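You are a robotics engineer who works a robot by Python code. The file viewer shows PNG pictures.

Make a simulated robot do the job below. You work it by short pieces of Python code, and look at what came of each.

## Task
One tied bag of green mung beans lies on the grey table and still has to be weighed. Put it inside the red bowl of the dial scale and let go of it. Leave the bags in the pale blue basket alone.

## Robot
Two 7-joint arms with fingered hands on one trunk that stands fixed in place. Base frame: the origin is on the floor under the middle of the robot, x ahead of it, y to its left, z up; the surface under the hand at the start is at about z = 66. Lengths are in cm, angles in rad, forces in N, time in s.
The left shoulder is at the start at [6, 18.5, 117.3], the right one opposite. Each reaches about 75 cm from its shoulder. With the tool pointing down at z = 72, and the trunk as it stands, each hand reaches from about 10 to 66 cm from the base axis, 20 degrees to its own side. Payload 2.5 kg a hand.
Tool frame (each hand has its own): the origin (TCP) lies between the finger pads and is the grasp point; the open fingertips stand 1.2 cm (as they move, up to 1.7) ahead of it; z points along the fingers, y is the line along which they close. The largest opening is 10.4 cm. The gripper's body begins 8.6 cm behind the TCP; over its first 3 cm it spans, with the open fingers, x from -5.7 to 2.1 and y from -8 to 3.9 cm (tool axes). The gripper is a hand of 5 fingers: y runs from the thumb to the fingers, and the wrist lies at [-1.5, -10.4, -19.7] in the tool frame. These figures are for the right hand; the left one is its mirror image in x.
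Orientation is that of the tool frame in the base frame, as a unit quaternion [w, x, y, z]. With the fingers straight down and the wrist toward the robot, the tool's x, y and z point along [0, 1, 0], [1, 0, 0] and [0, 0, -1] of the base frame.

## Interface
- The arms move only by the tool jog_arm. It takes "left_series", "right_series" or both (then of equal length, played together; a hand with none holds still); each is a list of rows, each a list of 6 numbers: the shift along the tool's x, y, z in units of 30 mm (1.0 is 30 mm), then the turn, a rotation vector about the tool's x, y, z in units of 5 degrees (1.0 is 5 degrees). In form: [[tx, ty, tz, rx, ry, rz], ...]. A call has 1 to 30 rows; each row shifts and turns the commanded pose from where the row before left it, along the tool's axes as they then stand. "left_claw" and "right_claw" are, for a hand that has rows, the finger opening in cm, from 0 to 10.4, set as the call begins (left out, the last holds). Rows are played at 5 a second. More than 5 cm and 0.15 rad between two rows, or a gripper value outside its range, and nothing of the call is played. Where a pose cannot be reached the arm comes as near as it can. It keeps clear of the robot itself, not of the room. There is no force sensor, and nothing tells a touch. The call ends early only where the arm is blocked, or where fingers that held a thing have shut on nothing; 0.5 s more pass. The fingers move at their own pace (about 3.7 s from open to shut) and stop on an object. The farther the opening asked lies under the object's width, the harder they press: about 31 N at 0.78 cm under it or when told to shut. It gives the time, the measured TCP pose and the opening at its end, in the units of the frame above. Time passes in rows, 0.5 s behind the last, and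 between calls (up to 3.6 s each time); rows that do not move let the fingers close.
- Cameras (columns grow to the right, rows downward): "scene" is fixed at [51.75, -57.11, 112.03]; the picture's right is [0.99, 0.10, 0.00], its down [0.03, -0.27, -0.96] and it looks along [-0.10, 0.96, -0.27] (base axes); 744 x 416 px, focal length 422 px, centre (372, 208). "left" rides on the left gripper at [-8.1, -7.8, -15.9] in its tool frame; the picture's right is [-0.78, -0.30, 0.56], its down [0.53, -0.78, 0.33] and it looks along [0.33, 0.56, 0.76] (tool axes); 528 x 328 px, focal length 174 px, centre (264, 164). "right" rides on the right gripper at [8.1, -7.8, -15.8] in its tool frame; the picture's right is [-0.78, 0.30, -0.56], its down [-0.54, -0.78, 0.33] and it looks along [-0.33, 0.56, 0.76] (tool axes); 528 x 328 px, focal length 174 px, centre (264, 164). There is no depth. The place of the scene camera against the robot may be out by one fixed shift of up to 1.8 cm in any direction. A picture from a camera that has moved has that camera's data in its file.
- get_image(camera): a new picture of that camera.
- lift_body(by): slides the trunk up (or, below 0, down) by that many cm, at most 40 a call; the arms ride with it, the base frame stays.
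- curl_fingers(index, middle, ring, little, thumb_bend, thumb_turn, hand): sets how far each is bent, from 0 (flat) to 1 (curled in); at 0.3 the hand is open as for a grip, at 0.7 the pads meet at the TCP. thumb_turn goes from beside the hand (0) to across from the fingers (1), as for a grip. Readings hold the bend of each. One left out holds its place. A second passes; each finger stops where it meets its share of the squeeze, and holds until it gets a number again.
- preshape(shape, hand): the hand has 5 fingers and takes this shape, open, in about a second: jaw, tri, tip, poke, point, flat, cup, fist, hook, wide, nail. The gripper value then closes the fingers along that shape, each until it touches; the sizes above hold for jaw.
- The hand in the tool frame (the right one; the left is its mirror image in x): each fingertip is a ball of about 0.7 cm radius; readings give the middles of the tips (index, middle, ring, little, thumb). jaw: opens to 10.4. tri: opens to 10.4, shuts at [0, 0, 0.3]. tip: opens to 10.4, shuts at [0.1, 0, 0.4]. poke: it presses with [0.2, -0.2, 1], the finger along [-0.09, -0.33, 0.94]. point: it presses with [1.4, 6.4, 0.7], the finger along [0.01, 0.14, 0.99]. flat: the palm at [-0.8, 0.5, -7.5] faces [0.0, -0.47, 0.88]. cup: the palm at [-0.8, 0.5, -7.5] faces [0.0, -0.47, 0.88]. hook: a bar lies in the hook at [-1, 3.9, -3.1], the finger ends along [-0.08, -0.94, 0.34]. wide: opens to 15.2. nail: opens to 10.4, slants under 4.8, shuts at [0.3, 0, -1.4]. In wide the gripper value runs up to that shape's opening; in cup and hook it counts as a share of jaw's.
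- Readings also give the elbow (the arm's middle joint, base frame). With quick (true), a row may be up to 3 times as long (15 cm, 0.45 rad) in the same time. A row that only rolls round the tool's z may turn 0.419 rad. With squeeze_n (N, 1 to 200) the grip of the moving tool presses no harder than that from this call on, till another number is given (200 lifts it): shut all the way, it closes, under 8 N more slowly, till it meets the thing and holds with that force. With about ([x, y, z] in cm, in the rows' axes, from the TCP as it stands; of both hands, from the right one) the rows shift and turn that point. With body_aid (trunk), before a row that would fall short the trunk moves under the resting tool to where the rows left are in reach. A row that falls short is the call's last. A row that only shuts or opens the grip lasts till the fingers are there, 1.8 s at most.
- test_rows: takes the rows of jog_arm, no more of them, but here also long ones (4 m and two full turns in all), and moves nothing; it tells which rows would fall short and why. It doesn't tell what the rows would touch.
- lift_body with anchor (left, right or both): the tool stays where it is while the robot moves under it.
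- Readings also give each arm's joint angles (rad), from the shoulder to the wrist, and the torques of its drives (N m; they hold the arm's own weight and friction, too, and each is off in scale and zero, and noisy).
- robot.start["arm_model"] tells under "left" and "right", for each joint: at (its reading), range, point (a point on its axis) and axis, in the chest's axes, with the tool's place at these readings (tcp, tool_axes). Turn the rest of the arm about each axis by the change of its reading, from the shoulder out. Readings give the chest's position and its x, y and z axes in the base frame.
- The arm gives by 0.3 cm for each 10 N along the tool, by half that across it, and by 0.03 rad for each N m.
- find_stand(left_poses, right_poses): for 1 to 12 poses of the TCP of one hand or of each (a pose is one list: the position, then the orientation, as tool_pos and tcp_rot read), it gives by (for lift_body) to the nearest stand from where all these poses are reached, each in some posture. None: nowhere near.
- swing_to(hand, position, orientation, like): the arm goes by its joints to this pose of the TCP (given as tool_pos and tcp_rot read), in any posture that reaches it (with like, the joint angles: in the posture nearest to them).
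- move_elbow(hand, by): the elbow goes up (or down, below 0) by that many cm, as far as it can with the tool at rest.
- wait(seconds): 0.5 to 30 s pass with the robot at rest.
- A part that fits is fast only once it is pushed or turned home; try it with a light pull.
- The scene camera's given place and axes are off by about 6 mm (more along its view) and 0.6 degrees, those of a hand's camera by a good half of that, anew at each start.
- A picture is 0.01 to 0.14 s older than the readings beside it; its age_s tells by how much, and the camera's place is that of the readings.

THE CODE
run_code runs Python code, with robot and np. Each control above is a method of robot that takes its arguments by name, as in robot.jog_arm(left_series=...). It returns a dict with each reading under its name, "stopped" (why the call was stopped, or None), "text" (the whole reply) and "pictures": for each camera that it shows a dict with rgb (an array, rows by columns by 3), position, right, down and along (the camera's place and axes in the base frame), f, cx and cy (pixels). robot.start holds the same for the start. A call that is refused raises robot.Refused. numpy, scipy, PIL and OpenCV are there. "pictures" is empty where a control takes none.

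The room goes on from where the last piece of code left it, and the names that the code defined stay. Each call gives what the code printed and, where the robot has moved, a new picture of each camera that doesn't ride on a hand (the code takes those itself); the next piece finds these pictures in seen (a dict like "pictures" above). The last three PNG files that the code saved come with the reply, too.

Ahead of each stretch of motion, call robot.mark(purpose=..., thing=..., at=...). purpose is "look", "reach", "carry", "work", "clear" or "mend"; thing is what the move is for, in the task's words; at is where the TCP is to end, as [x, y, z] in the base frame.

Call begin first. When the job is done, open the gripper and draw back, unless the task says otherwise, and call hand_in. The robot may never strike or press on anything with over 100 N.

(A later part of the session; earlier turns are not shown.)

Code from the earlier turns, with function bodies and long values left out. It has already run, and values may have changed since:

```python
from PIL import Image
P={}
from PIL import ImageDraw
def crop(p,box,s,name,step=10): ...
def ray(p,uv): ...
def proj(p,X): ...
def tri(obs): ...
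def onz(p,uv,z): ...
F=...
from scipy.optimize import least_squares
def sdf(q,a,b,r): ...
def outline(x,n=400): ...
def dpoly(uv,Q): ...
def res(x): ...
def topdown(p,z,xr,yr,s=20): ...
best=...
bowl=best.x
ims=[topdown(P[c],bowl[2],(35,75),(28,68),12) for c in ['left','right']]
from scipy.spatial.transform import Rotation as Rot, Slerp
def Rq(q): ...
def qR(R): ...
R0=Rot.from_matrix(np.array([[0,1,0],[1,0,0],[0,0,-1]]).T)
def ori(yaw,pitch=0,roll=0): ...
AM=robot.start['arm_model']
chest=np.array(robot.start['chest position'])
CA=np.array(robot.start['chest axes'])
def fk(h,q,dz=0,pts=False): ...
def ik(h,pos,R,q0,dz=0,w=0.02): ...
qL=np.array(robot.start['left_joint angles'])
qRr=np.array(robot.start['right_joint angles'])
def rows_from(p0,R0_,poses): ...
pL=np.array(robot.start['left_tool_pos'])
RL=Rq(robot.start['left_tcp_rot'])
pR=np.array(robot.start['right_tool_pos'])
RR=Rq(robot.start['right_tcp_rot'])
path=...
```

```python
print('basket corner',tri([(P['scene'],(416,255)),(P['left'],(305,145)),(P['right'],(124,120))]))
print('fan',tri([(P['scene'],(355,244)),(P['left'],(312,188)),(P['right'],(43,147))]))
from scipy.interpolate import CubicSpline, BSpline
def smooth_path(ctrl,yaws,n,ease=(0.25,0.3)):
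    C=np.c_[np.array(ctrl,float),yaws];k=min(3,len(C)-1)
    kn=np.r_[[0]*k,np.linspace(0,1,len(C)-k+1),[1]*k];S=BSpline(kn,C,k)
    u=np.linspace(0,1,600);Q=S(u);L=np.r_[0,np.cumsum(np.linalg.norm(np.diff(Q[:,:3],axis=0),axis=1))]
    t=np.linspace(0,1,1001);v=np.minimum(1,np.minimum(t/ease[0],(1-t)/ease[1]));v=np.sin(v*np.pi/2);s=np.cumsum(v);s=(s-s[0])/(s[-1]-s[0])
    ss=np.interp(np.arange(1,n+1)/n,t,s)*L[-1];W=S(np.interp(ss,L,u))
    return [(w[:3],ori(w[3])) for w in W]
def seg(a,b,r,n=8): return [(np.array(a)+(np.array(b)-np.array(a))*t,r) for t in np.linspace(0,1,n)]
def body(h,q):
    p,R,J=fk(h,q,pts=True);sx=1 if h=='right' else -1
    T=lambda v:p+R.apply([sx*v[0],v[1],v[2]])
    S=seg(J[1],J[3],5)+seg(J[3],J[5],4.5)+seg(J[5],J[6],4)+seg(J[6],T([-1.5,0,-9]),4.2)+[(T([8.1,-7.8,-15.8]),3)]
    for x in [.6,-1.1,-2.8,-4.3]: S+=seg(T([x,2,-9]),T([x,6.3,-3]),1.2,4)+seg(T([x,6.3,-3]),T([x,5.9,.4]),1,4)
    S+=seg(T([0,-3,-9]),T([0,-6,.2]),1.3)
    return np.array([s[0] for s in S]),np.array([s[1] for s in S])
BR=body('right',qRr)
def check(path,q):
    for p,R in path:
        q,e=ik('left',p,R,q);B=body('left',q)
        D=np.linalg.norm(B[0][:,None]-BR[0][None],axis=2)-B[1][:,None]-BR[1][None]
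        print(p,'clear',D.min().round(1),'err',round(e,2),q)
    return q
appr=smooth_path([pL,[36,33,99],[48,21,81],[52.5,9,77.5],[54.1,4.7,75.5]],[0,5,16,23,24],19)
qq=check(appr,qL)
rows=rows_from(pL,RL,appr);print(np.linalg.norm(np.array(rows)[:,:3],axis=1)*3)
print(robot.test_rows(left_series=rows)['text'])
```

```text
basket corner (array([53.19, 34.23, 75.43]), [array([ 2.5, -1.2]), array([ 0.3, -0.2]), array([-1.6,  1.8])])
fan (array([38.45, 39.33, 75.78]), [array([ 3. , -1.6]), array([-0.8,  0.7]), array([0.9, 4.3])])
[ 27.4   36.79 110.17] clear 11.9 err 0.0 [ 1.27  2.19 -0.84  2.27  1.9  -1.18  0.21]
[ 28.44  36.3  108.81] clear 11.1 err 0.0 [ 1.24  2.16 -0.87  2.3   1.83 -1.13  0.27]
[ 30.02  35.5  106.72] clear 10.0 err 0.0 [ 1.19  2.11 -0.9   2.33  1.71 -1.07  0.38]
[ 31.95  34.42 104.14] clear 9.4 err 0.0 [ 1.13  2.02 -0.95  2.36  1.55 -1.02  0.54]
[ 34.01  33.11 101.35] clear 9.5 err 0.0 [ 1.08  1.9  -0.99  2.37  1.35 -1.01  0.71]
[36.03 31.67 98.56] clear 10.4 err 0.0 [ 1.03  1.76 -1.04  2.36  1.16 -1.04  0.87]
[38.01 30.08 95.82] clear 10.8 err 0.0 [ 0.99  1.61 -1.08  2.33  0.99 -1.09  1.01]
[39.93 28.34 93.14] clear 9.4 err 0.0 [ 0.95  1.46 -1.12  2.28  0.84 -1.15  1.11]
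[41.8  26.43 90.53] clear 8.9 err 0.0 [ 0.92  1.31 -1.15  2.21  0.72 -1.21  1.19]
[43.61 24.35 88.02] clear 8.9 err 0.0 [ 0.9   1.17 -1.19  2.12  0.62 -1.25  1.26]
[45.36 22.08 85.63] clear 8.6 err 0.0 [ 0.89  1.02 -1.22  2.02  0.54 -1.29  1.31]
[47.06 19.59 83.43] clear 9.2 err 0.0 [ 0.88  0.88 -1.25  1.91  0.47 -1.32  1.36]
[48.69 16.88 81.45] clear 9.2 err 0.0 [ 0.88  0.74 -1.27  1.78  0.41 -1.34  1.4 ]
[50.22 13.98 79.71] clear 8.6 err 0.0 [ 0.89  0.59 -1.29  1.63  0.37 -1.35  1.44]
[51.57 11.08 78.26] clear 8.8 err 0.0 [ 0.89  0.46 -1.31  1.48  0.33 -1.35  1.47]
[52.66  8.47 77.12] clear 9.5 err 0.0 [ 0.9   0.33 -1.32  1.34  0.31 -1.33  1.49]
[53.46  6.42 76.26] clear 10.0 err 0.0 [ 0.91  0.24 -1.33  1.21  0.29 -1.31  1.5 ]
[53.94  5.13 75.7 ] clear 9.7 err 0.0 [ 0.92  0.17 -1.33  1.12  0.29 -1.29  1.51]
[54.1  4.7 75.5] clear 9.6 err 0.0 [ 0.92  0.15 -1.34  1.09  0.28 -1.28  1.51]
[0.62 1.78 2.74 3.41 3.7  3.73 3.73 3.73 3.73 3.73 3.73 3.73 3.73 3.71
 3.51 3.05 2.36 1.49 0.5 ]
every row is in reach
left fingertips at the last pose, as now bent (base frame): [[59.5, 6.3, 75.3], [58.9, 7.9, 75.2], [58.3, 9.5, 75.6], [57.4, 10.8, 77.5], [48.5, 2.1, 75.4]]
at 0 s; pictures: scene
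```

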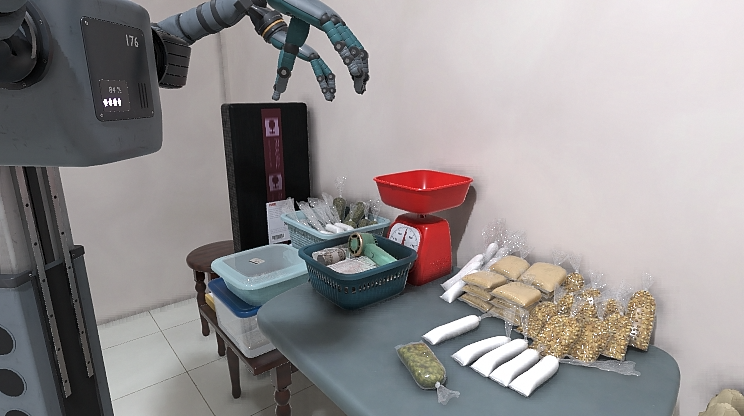

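```python
robot.mark(purpose='reach',thing='tied bag of green mung beans',at=[54.1,4.7,68.0])
r=robot.jog_arm(left_series=rows,left_claw=7.8);print(r['text'])
cmd=appr[-1]
L1=robot.get_image(camera='left')['pictures']['left'];R1=robot.get_image(camera='right')['pictures']['right']
def save(p,name,s=2):
    im=Image.fromarray(p['rgb']); im.resize((im.width*s,im.height*s),Image.LANCZOS).save(name)
save(L1,'left.png',3);save(R1,'right.png')
```

```text
time_s: 4.8
left_tool_pos: [53.98, 4.68, 75.61]
left_tcp_rot: [-0.001, 0.546, 0.838, -0.001]
left_opening: 7.73
left_shape: jaw
left_bend: [0.4, 0.4, 0.4, 0.43, 0.4, 0.99]
left_fingertips: [[-0.61, 4.65, 0.47], [1.12, 4.56, 0.36], [2.65, 4.61, 0.0], [4.27, 4.43, -1.29], [-0.05, -4.74, 0.3]]
left_joint angles: [0.881, 0.159, -1.278, 1.136, 0.237, -1.312, 1.478]
left_joint torques: [9.94, -1.1, 2.84, 3.36, -0.56, 0.06, 0.05]
left_elbow: [27.07, 21.05, 100.83]
right_tool_pos: [37.62, 6.17, 112.27]
right_tcp_rot: [0.0, 0.707, 0.707, -0.001]
right_opening: 10.37
right_shape: jaw
right_bend: [0.3, 0.3, 0.3, 0.3, 0.3, 0.97]
right_fingertips: [[0.6, 5.8, 0.27], [-1.11, 5.97, 0.44], [-2.86, 5.86, 0.0], [-4.37, 5.77, -1.84], [0.0, -5.95, 0.29]]
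right_joint angles: [2.157, 0.164, -1.539, 1.869, -1.621, 1.609, -1.438]
right_joint torques: [6.28, 3.17, 4.75, -2.12, -0.72, 0.06, -0.07]
right_elbow: [28.16, -20.82, 132.32]
left joints allow a turn about the tool's z of: [1.047, -0.698]
trunk travel left (down, up): [-72.8, 12.2]
chest position: [0.42, 0.07, 117.34]
chest axes: [[1.0, 0.0, -0.004], [0.0, 1.0, -0.0003], [0.004, 0.0003, 1.0]]
at 5 s; pictures: scene, left.png, right.png
```

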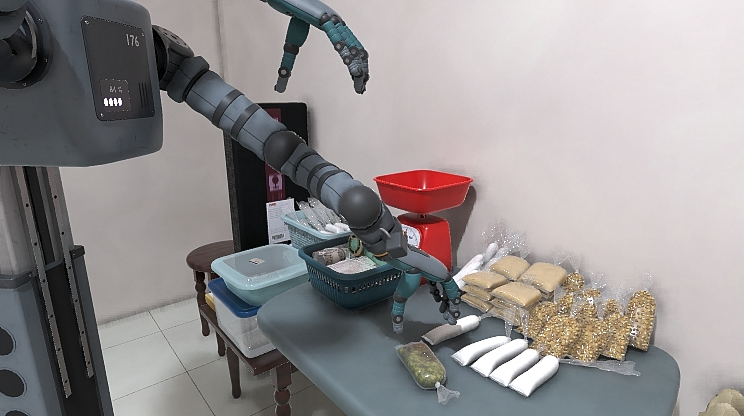

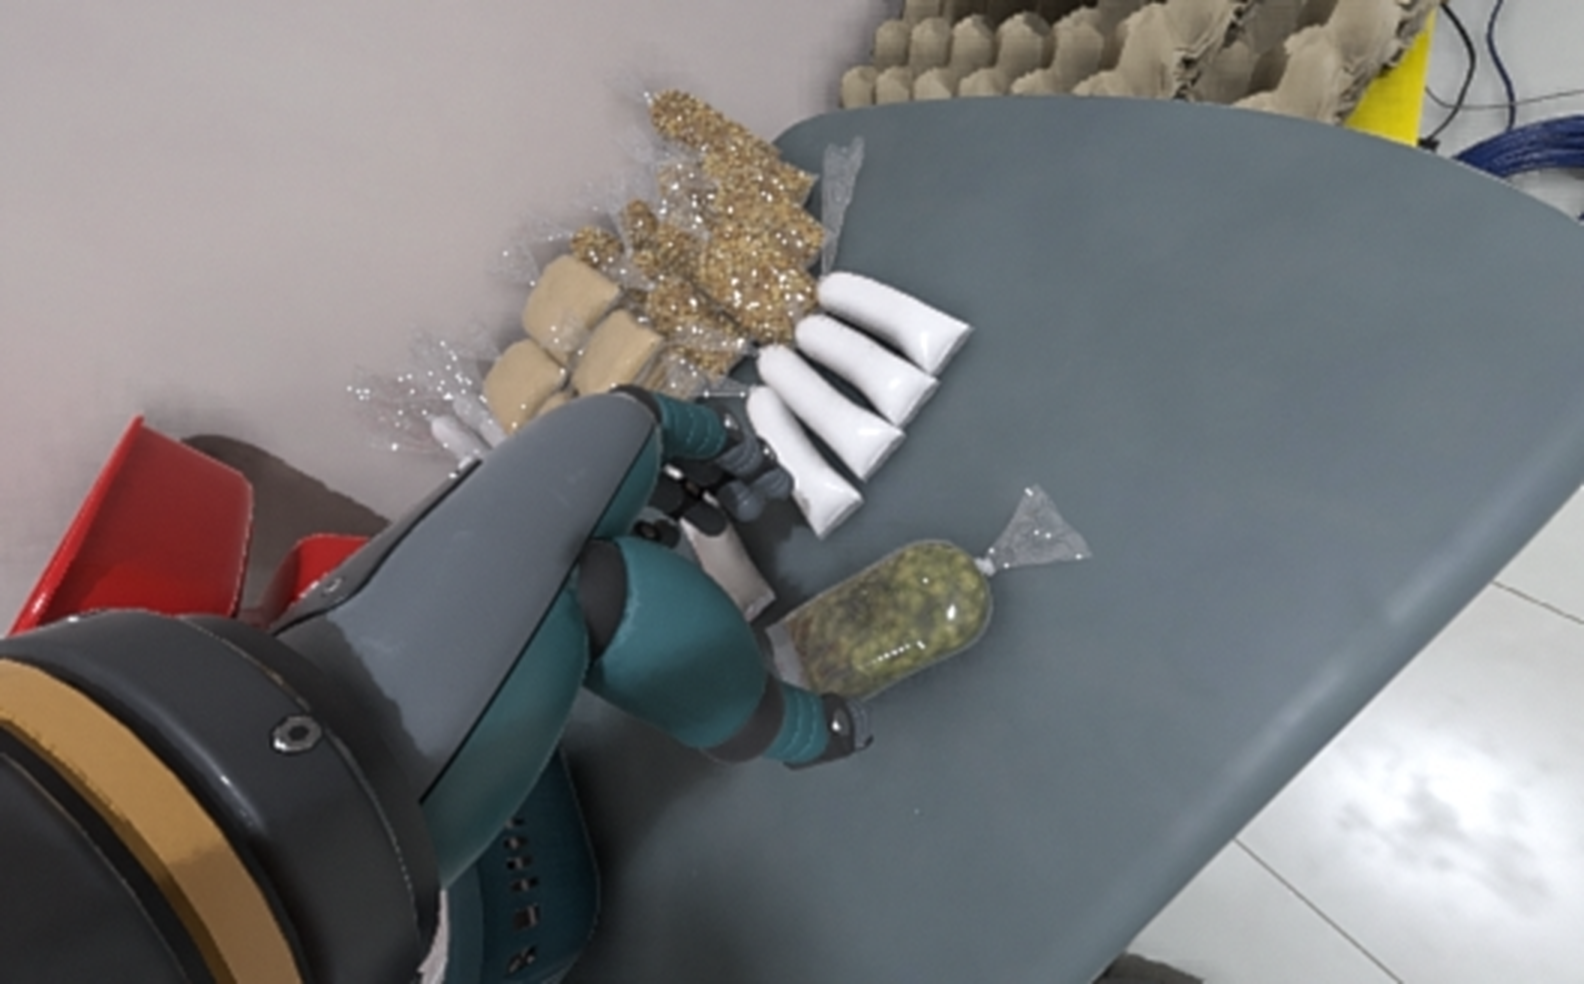

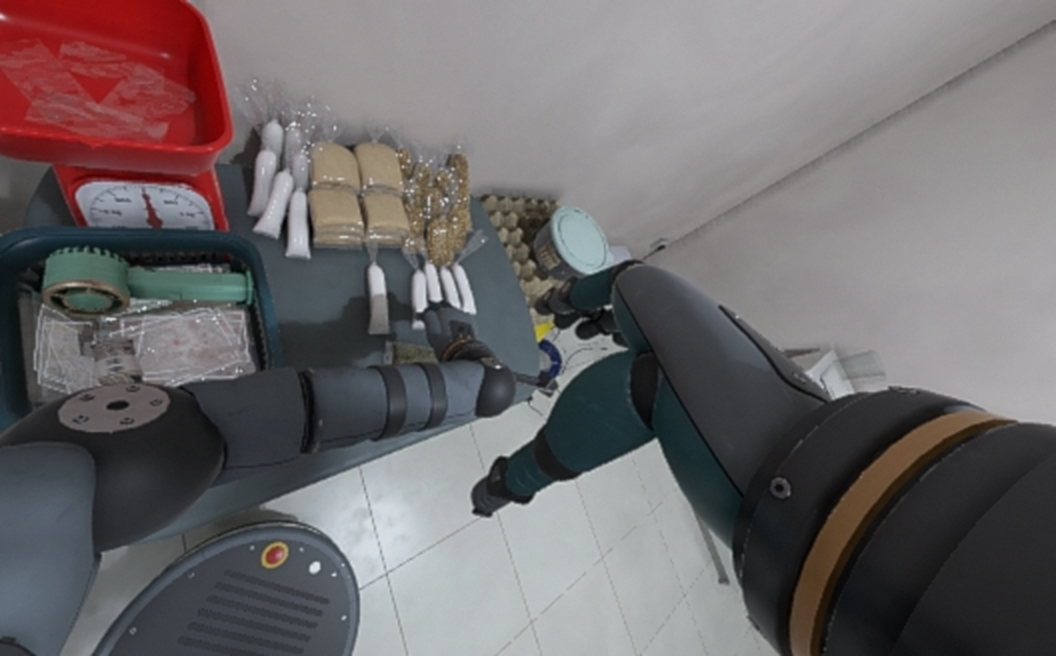

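```python
S1=seen['scene']
G={'knot':(986/3-.33,567/3-.33),'w2a':(822/3-.33,539/3-.33),'w2b':(863/3-.33,499/3-.33),'w3b':(905/3-.33,434/3-.33),'w4b':(940/3-.33,382/3-.33),'w1b':(774/3-.33,597/3-.33),'cornerFar':(766/3-.33,629/3-.33)}
for k,uv in G.items():
    ob=list(zip([P['scene'],P['left'],P['right']],F[k]))+[(L1,uv)]
    print(k,*tri(ob),'| hands only',tri(ob[1:])[0],'| left only',tri([ob[1],ob[3]])[0])
pm=np.array(r['left_tool_pos']);Rm=Rq(r['left_tcp_rot'])
tips=pm+Rm.apply(r['left_fingertips']);print(tips);print(proj(S1,tips));print(proj(L1,tips)*3)
im=topdown(L1,67.7,(44,66),(-7,17),36);d=ImageDraw.Draw(im)
for x,y,z in list(tips)+[pm]:
    u=(17-y)*36;v=(66-x)*36;d.ellipse([u-25,v-25,u+25,v+25],outline='red')
im.save('a.png')
im=crop(S1,(375,280,495,410),7,'b.png');d=ImageDraw.Draw(im)
for u,v in proj(S1,tips):
    u=(u+.5-375)*7;v=(v+.5-280)*7;d.ellipse([u-5,v-5,u+5,v+5],outline='red')
im.save('b.png')
```

```text
knot [56.3  -0.2  67.89] [array([ 0.9, -2. ]), array([-1. ,  2.1]), array([1.2, 0.9]), array([ 0.2, -1.6])] | hands only [56.06 -0.04 68.61] | left only [55.95 -0.33 68.91]
w2a [59.19  9.14 66.71] [array([ 1. , -1.8]), array([-0.5,  1.7]), array([1.1, 1. ]), array([-0.1, -1.3])] | hands only [59.08  9.19 67.13] | left only [58.95  8.85 67.37]
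w2b [61.05  6.41 66.76] [array([ 1.3, -1.8]), array([-0.3,  1.4]), array([0.8, 0.7]), array([ 0.2, -0.7])] | hands only [60.95  6.47 67.17] | left only [60.85  6.24 67.37]
w3b [64.6   3.84 66.71] [array([ 0.4, -1.4]), array([-0.5,  1.8]), array([1.1, 0.5]), array([-0.1, -1. ])] | hands only [64.36  3.91 67.17] | left only [64.24  3.63 67.45]
w4b [67.24  1.67 66.77] [array([ 0.6, -1.2]), array([-0.3,  1.7]), array([1.1, 0.4]), array([-0.3, -0.8])] | hands only [67.03  1.74 67.17] | left only [66.93  1.51 67.42]
w1b [56.09 12.18 66.75] [array([ 0.8, -1.9]), array([-0.5,  1. ]), array([0.4, 1.2]), array([ 0.6, -1.5])] | hands only [55.99 12.21 67.2 ] | left only [55.83 11.99 67.29]
cornerFar [53.95 11.87 67.71] [array([ 0.9, -1.6]), array([-0.9,  0.7]), array([0.5, 1.2]), array([ 0.8, -0.6])] | hands only [53.89 11.9  68.06] | left only [53.76 11.67 68.16]
[[58.48  6.   75.13]
 [57.7   7.55 75.24]
 [57.13  8.97 75.6 ]
 [56.31 10.38 76.89]
 [49.66  2.72 75.32]]
[[451.28 320.68]
 [445.92 315.04]
 [442.11 308.75]
 [437.26 297.85]
 [397.08 327.42]]
[[781.8  486.49]
 [749.81 509.  ]
 [717.9  524.04]
 [670.6  538.47]
 [848.88 719.72]]
at 5 s; pictures: a.png, b.png
```

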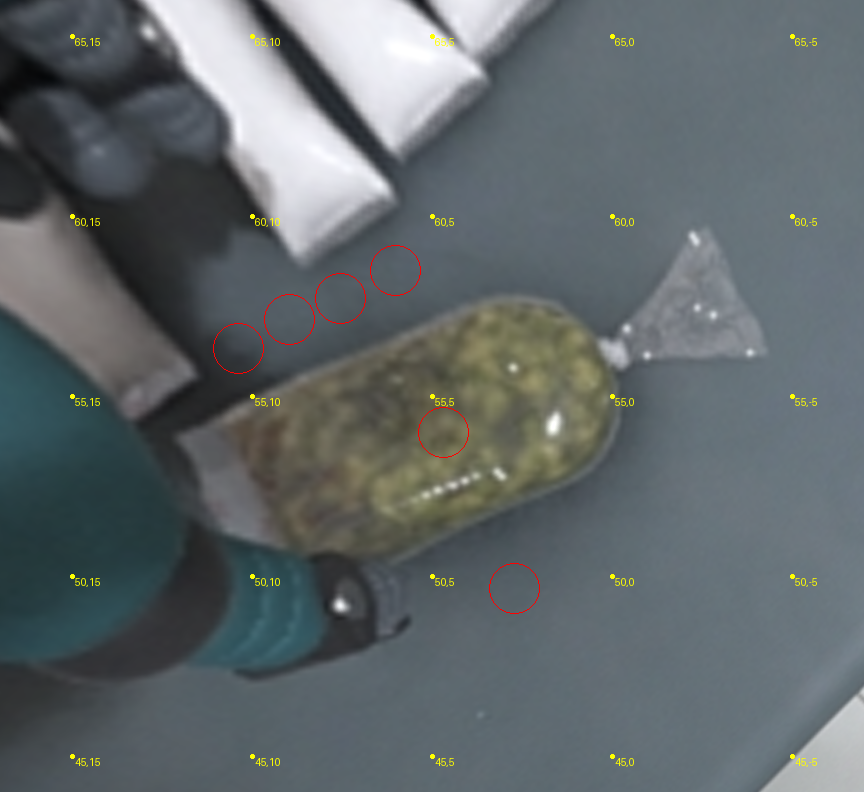

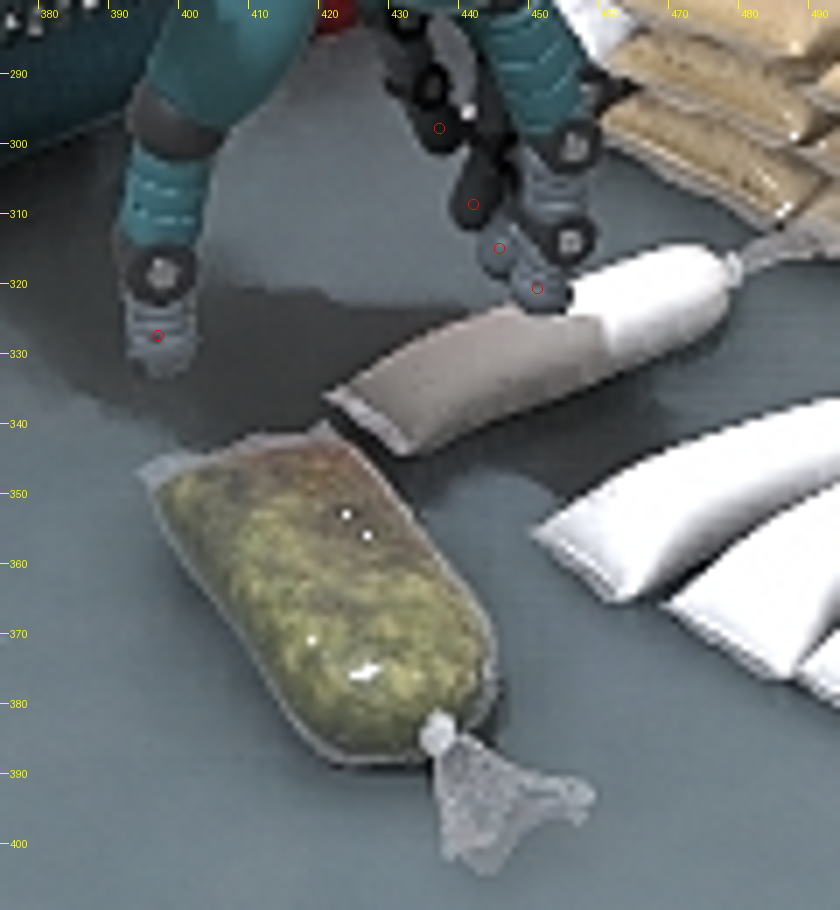

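```python
g=np.array([54.1,4.75,67.7])
down=smooth_path([cmd[0],g],[24,24],6,ease=(0.3,0.6))
robot.mark(purpose='reach',thing='tied bag of green mung beans',at=g.tolist())
r=robot.jog_arm(left_series=rows_from(*cmd,down),left_claw=7.3);cmd=down[-1]
print(r['stopped'],r['left_tool_pos'],r['left_tcp_rot'],r['left_opening'],r['left_joint torques'],r['left_fingertips'])
if r['stopped'] is None and np.linalg.norm(np.array(r['left_tool_pos'])-g)<0.6:
    r=robot.jog_arm(left_series=[[0]*6],left_claw=0,squeeze_n=14);print(r['text'])
L2=robot.get_image(camera='left')['pictures']['left'];S2=robot.get_image(camera='scene')['pictures']['scene']
save(L2,'left.png',3);crop(S2,(375,290,495,415),7,'b.png')
```

```text
None [53.9, 4.51, 67.85] [-0.001, 0.546, 0.838, -0.001] 7.49 [10.5, -2.51, 1.83, 3.0, -0.43, -0.02, -0.03] [[-0.61, 4.35, 0.37], [1.09, 4.38, 0.46], [2.68, 4.36, -0.01], [4.27, 4.43, -1.29], [-0.05, -4.41, 0.3]]
time_s: 10.7
left_tool_pos: [53.89, 4.43, 67.89]
left_tcp_rot: [-0.001, 0.546, 0.838, -0.001]
left_opening: 0.96
left_shape: jaw
left_bend: [0.71, 0.72, 0.71, 0.46, 0.55, 1.0]
left_fingertips: [[-0.26, -0.21, 0.2], [1.08, -0.12, 0.49], [2.72, 0.04, 0.09], [4.29, 4.13, -1.24], [-0.32, -2.71, 0.29]]
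left_joint angles: [0.806, -0.005, -1.3, 0.716, 0.145, -1.016, 1.52]
left_joint torques: [10.31, -2.05, 1.69, 2.76, -0.45, -0.09, -0.03]
left_elbow: [26.02, 16.5, 99.02]
right_tool_pos: [37.62, 6.14, 112.27]
right_tcp_rot: [-0.001, 0.707, 0.707, -0.001]
right_opening: 10.37
right_shape: jaw
right_bend: [0.3, 0.3, 0.3, 0.3, 0.3, 0.97]
right_fingertips: [[0.6, 5.8, 0.27], [-1.11, 5.97, 0.44], [-2.86, 5.86, 0.0], [-4.37, 5.77, -1.84], [0.0, -5.95, 0.29]]
right_joint angles: [2.157, 0.164, -1.539, 1.868, -1.621, 1.609, -1.438]
right_joint torques: [6.45, 2.73, 4.57, -2.29, -0.72, 0.01, -0.06]
right_elbow: [28.16, -20.82, 132.32]
left joints allow a turn about the tool's z of: [0.873, -0.175]
trunk travel left (down, up): [-72.8, 12.2]
chest position: [0.41, 0.04, 117.34]
chest axes: [[1.0, -0.0001, -0.0039], [0.0001, 1.0, -0.0001], [0.0039, 0.0001, 1.0]]
at 11 s; pictures: scene, left.png, b.png
```

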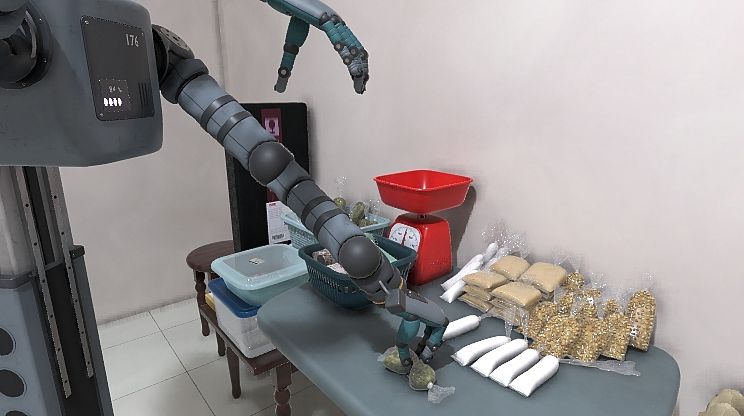

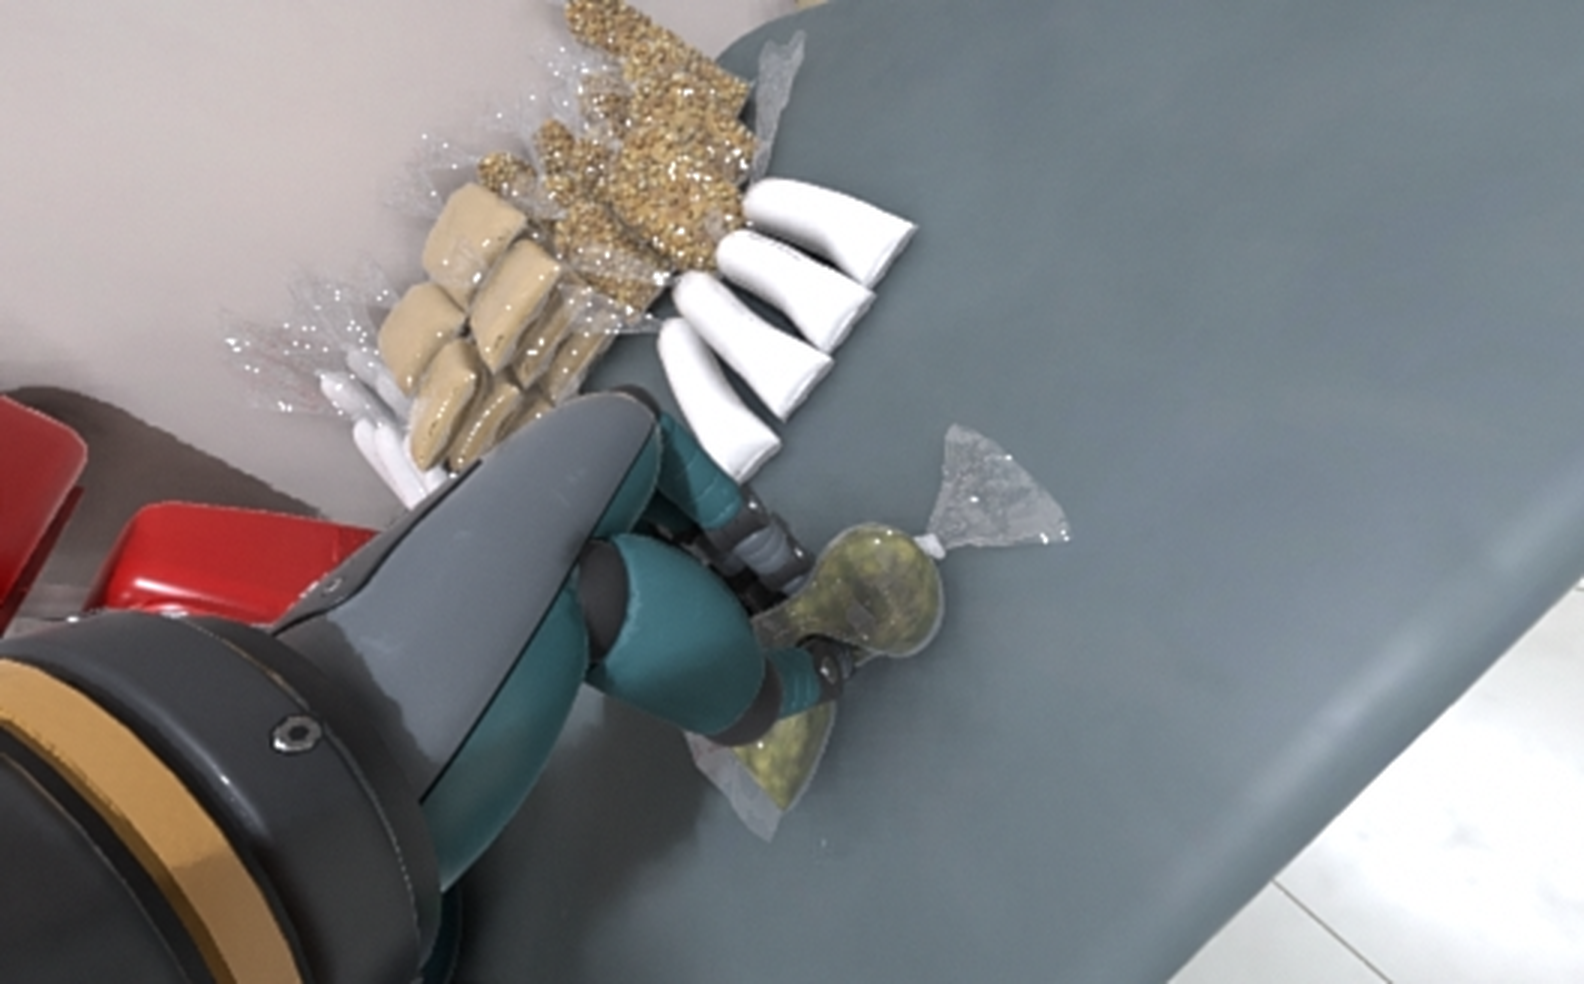

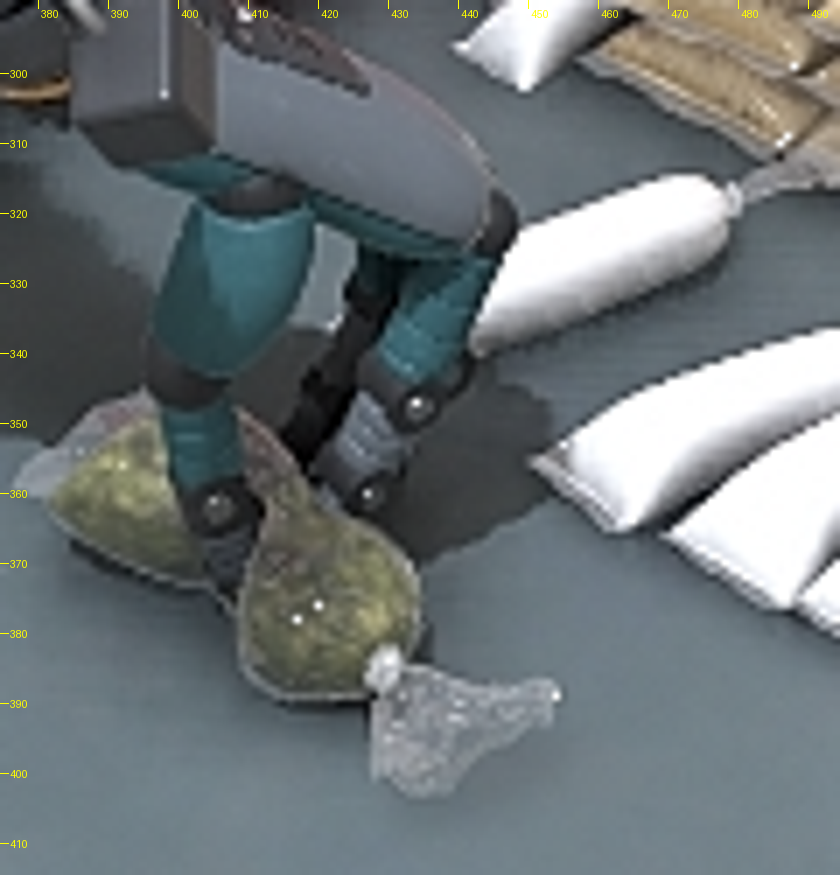

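```python
up=smooth_path([cmd[0],[54.0,4.8,71.5],[53.8,6.5,74.5]],[24,24,23.5],5,ease=(0.6,0.2))
robot.mark(purpose='carry',thing='tied bag of green mung beans',at=up[-1][0].tolist())
r=robot.jog_arm(left_series=rows_from(*cmd,up));cmd=up[-1]
def rep(r): print(r['stopped'],r['time_s'],r['left_tool_pos'],r['left_tcp_rot'],r['left_opening'],r['left_joint torques'],r['left_fingertips'],r['left_elbow'],r['chest position'])
rep(r)
L3=robot.get_image(camera='left')['pictures']['left'];rr=robot.get_image(camera='scene');S3=rr['pictures']['scene']
save(L3,'left.png',3);crop(S3,(360,265,480,390),7,'b.png')
```

```text
None 13.3 [53.59, 6.23, 74.65] [0.0, 0.55, 0.835, 0.0] 0.28 [10.3, -1.49, 2.91, 3.08, -0.59, 0.13, 0.03] [[-0.31, -0.34, 0.04], [1.09, -0.29, 0.29], [2.67, 0.1, 0.02], [4.23, 2.94, -1.2], [-0.24, -2.21, 0.21]] [26.77, 22.23, 100.35] [0.51, 0.13, 117.25]
at 14 s; pictures: scene, left.png, b.png
```

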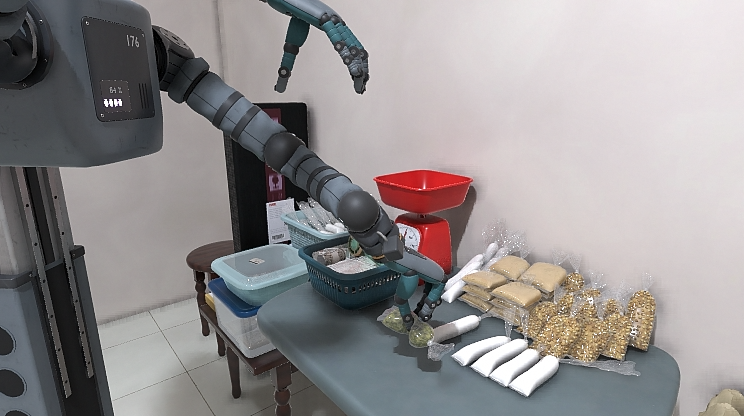

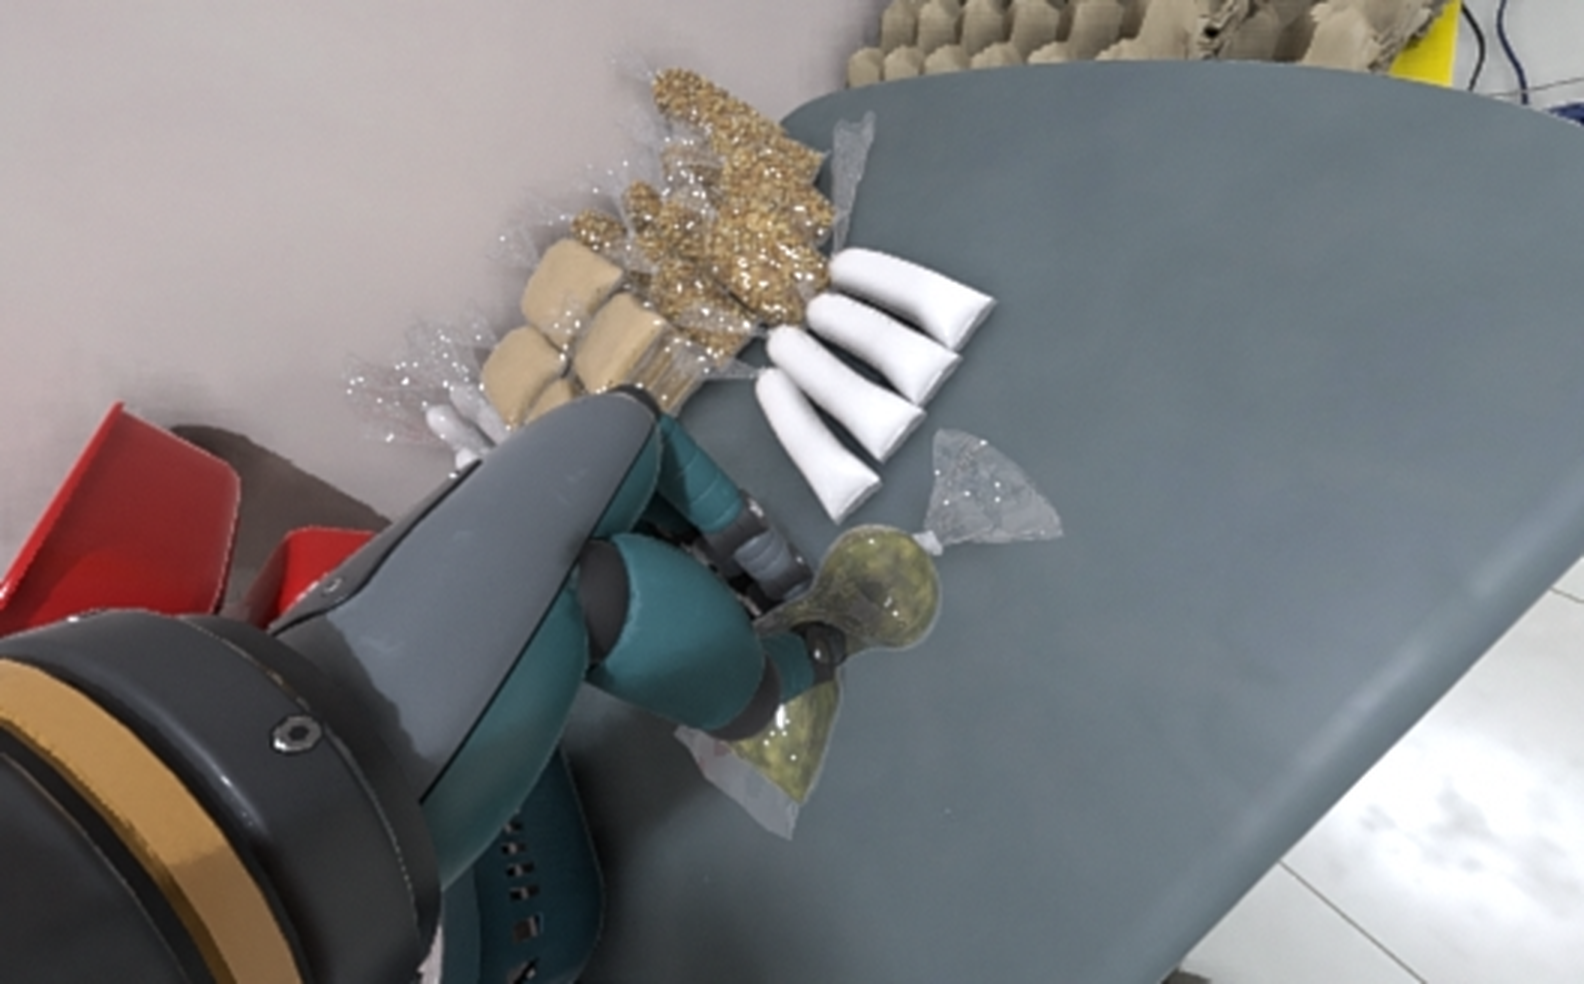

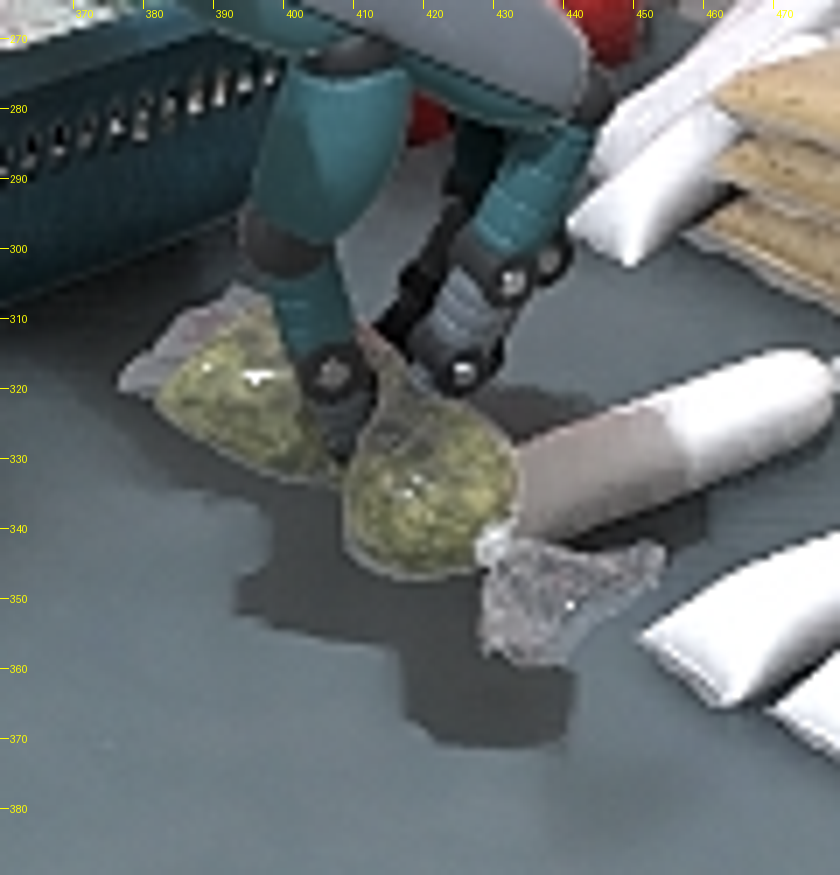

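```python
pm=np.array(r['left_tool_pos']);Rm=Rq(r['left_tcp_rot']);bagpts=[]
for k,(a,b) in {'knot':((430.3,342),(930,543)),'near':((376.5,319.5),(791,838)),'far':((394,305.5),(675,730)),'tail1':((454,343),(945,430)),'tail2':((429,358),(1062,537))}.items():
    X,e=tri([(S3,a),(L3,(b[0]/3-.33,b[1]/3-.33))]);t=Rm.inv().apply(X-pm);bagpts.append(t);print(k,X,e,t)
# underside of the bowl from the side views
for nm,p,uv in [('L1',L1,(250/3,480/3)),('L2',L2,(87/3,445/3)),('L3',L3,(238/3,472/3))]: print(nm,[onz(p,uv,z) for z in (83.5,84,84.5)])
print('bottom far corner',tri([(S1,(463,202)),(L1,(250/3,480/3)),(L2,(87/3,445/3)),(L3,(238/3,472/3))]))
print('rim far corner',tri([(S1,(472.5,179.5)),(L1,(138/3,417/3)),(L3,(119/3,402/3))]))
YAW=12
ctr=np.array([-0.6,-2.0,0]);tgt=np.array([bowl[0],bowl[1],0])-ori(YAW).apply(ctr);print(tgt)
carry=smooth_path([cmd[0],[53.3,14,80],[53,21,91],[53.5,29,100],[55.5,44,99.5],[tgt[0],tgt[1],97],[tgt[0],tgt[1],92.5]],[23.5,22,19,16,13,YAW,YAW],22)
qq=check(carry,np.array(r['left_joint angles']))
O=outline(bowl);OO=np.vstack([np.linspace(O[i],O[i+1],12) for i in range(len(O)-1)]);OO=np.vstack([(OO-[bowl[0],bowl[1],0])*[1-.17*t,1-.17*t,1]+[bowl[0],bowl[1],-6.3*t] for t in np.linspace(0,1,7)])
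HP=np.array(bagpts+[[0,-1.5,2.3],[4,-3,2.3],[-4,-1.3,2.3],[5.8,4,-2],[5,3,-.5]])
print([round(float(np.linalg.norm((p+R.apply(HP))[:,None]-OO[None],axis=2).min()),1) for p,R in carry])
rows=rows_from(*cmd,carry+[(np.array([tgt[0],tgt[1],86.3]),ori(YAW))]);print(np.linalg.norm(np.array(rows)[:,:3],axis=1)*3)
print(robot.test_rows(left_series=rows)['text'])
```

```text
knot [54.88  1.5  73.78] [array([-0.5,  0.2]), array([-0.3, -0.8])] [-4.86 -0.68  0.87]
near [45.92  6.23 74.51] [array([-0.7, -0.3]), array([ 0.4, -1.7])] [ 3.03 -7.05  0.14]
far [48.61 12.42 73.86] [array([-0.4, -0. ]), array([ 0.1, -0.8])] [ 7.65 -2.13  0.79]
tail1 [58.47  0.41 74.58] [array([-0.1,  0.1]), array([-0.1, -0.2])] [-7.28  2.18  0.07]
tail2 [54.55 -2.49 73.67] [array([-0.6,  0.2]), array([-0.4, -1.1])] [-8.39 -2.56  0.98]
L1 [array([65.89, 56.38, 83.5 ]), array([64.91, 52.51, 84.  ]), array([63.93, 48.63, 84.5 ])]
L2 [array([ 44.66, -27.75,  83.5 ]), array([56.68, 21.43, 84.  ]), array([68.71, 70.61, 84.5 ])]
L3 [array([65.81, 55.66, 83.5 ]), array([64.62, 51.29, 84.  ]), array([63.42, 46.91, 84.5 ])]
bottom far corner (array([64.07, 49.61, 84.22]), [array([-1.1, -0.8]), array([0.7, 0.6]), array([ 1.9, -2.1]), array([-0.4,  0.3])])
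rim far corner (array([65.81, 46.87, 90.71]), [array([-0.8, -0.8]), array([ 1.6, -0.4]), array([ 0.3, -0.2])])
[56.55 50.16  0.  ]
[53.77  6.88 74.78] clear 11.1 err 0.0 [ 0.87  0.22 -1.28  1.15  0.24 -1.26  1.47]
[53.7   7.97 75.62] clear 10.6 err 0.0 [ 0.87  0.27 -1.27  1.21  0.26 -1.28  1.45]
[53.6   9.63 76.99] clear 9.7 err 0.0 [ 0.88  0.34 -1.26  1.3   0.29 -1.31  1.43]
[53.47 11.68 78.84] clear 8.2 err 0.0 [ 0.89  0.42 -1.23  1.4   0.33 -1.33  1.39]
[53.35 13.88 81.09] clear 6.7 err 0.0 [ 0.91  0.51 -1.21  1.5   0.38 -1.36  1.35]
[53.25 16.02 83.59] clear 5.8 err 0.0 [ 0.94  0.6  -1.18  1.58  0.44 -1.38  1.3 ]
[53.19 18.02 86.19] clear 5.6 err 0.0 [ 0.97  0.67 -1.14  1.64  0.51 -1.4   1.25]
[53.16 19.95 88.87] clear 5.5 err 0.0 [ 1.01  0.74 -1.1   1.69  0.58 -1.42  1.19]
[53.17 21.9  91.52] clear 4.6 err 0.0 [ 1.04  0.81 -1.07  1.72  0.65 -1.43  1.12]
[53.24 24.01 94.04] clear 5.1 err 0.0 [ 1.08  0.86 -1.03  1.73  0.72 -1.44  1.04]
[53.39 26.41 96.29] clear 7.0 err 0.0 [ 1.12  0.92 -0.99  1.71  0.8  -1.43  0.95]
[53.65 29.19 98.01] clear 9.4 err 0.0 [ 1.14  0.97 -0.96  1.66  0.86 -1.41  0.85]
[53.99 32.29 99.02] clear 12.4 err 0.0 [ 1.16  1.02 -0.94  1.59  0.92 -1.37  0.73]
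[54.39 35.53 99.45] clear 15.6 err 0.0 [ 1.17  1.05 -0.92  1.5   0.98 -1.31  0.61]
[54.83 38.79 99.45] clear 17.7 err 0.0 [ 1.17  1.06 -0.9   1.39  1.03 -1.26  0.48]
[55.28 42.03 99.12] clear 17.6 err 0.0 [ 1.18  1.06 -0.89  1.25  1.07 -1.21  0.33]
[55.74 45.1  98.51] clear 17.5 err 0.0 [ 1.2   1.04 -0.87  1.09  1.12 -1.17  0.18]
[56.15 47.72 97.42] clear 17.2 err 0.0 [ 1.21  1.   -0.86  0.92  1.15 -1.12  0.03]
[56.42 49.4  95.72] clear 17.0 err 0.0 [ 1.21  0.96 -0.85  0.78  1.18 -1.07 -0.08]
[56.53 50.03 94.01] clear 16.9 err 0.0 [ 1.2   0.94 -0.85  0.71  1.2  -1.02 -0.14]
[56.55 50.15 92.88] clear 16.9 err 0.0 [ 1.18  0.93 -0.84  0.68  1.21 -1.   -0.16]
[56.55 50.16 92.5 ] clear 16.9 err 0.0 [ 1.17  0.92 -0.84  0.68  1.21 -0.99 -0.16]
[25.6, 24.3, 22.3, 19.7, 17.0, 14.1, 11.5, 9.5, 8.2, 7.7, 7.2, 7.4, 6.9, 6.9, 7.1, 6.7, 7.0, 6.6, 5.6, 4.2, 3.3, 3.1]
[0.48 1.37 2.16 2.77 3.15 3.29 3.29 3.29 3.29 3.29 3.29 3.28 3.28 3.29
 3.29 3.28 3.17 2.87 2.4  1.82 1.14 0.38 6.2 ]
every row is in reach
left fingertips at the last pose, as now bent (base frame): [[56.0, 49.6, 86.3], [56.0, 51.0, 86.1], [55.9, 52.6, 86.4], [57.6, 54.5, 87.6], [54.4, 49.5, 86.2]]
at 16 s; pictures: scene
```

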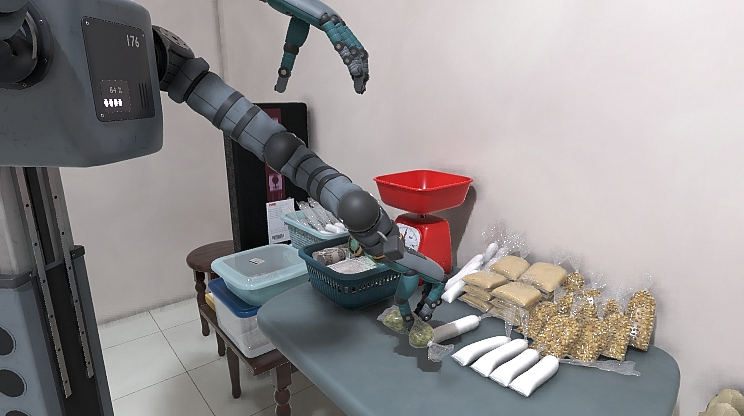

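```python
YAW=14;tgt=np.array([55.9,49.4,93.5])
carry=smooth_path([cmd[0],[55.3,14,79.5],[56.3,22,90],[55.8,29.5,99.5],[55.7,43,99],[tgt[0],tgt[1]-.3,97],tgt],[23.5,22,19,16,15,YAW,YAW],22)
qq=check(carry[4:12],np.array(r['left_joint angles']))
cl=[round(float(np.linalg.norm((p+R.apply(HP))[:,None]-OO[None],axis=2).min()),1) for p,R in carry];print(cl)
rows=rows_from(*cmd,carry);t=robot.test_rows(left_series=rows)['text'];print(t)
if t.startswith('every row') and min(cl)>3:
    robot.mark(purpose='carry',thing='tied bag of green mung beans',at=[55.9,49.4,86.5])
    r=robot.jog_arm(left_series=rows);cmd=carry[-1];rep(r)
L4=robot.get_image(camera='left')['pictures']['left'];S4=robot.get_image(camera='scene')['pictures']['scene'];R4=robot.get_image(camera='right')['pictures']['right']
save(L4,'left.png',3);crop(S4,(350,110,490,260),6,'b.png');save(R4,'right.png')
```

```text
[55.13 13.81 80.36] clear 7.4 err 0.0 [ 0.93  0.46 -1.21  1.38  0.38 -1.3   1.32]
[55.46 16.   82.59] clear 6.6 err 0.0 [ 0.96  0.54 -1.18  1.43  0.44 -1.31  1.26]
[55.71 18.07 84.95] clear 6.5 err 0.0 [ 0.99  0.6  -1.15  1.48  0.5  -1.32  1.2 ]
[55.89 20.04 87.39] clear 7.1 err 0.0 [ 1.02  0.67 -1.12  1.52  0.57 -1.34  1.14]
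[56.   21.96 89.88] clear 7.4 err 0.0 [ 1.06  0.73 -1.09  1.55  0.63 -1.35  1.07]
[56.04 23.93 92.34] clear 7.3 err 0.0 [ 1.1   0.78 -1.06  1.56  0.7  -1.36  1.  ]
[56.01 26.04 94.67] clear 8.2 err 0.0 [ 1.13  0.83 -1.03  1.56  0.76 -1.37  0.93]
[55.93 28.44 96.69] clear 9.9 err 0.0 [ 1.16  0.89 -1.    1.55  0.82 -1.37  0.84]
[25.6, 24.4, 22.5, 20.0, 17.4, 14.7, 12.1, 9.8, 8.1, 6.2, 5.4, 5.9, 6.1, 6.3, 6.5, 6.2, 6.3, 6.4, 5.7, 4.9, 4.0, 3.7]
every row is in reach
left fingertips at the last pose, as now bent (base frame): [[55.4, 48.8, 93.5], [55.3, 50.3, 93.3], [55.1, 51.9, 93.6], [56.8, 53.8, 94.8], [53.8, 48.6, 93.4]]
None 21.6 [55.83, 49.19, 93.64] [0.002, 0.617, 0.787, 0.0] 0.28 [9.65, 5.3, 3.68, 2.38, -0.06, 0.95, 0.07] [[-0.27, -0.32, 0.27], [1.12, -0.22, 0.41], [2.67, 0.1, 0.02], [4.32, 0.89, -1.31], [-0.23, -2.14, 0.23]] [20.1, 40.89, 111.68] [0.46, 0.32, 117.29]
at 22 s; pictures: scene, left.png, b.png, right.png
```

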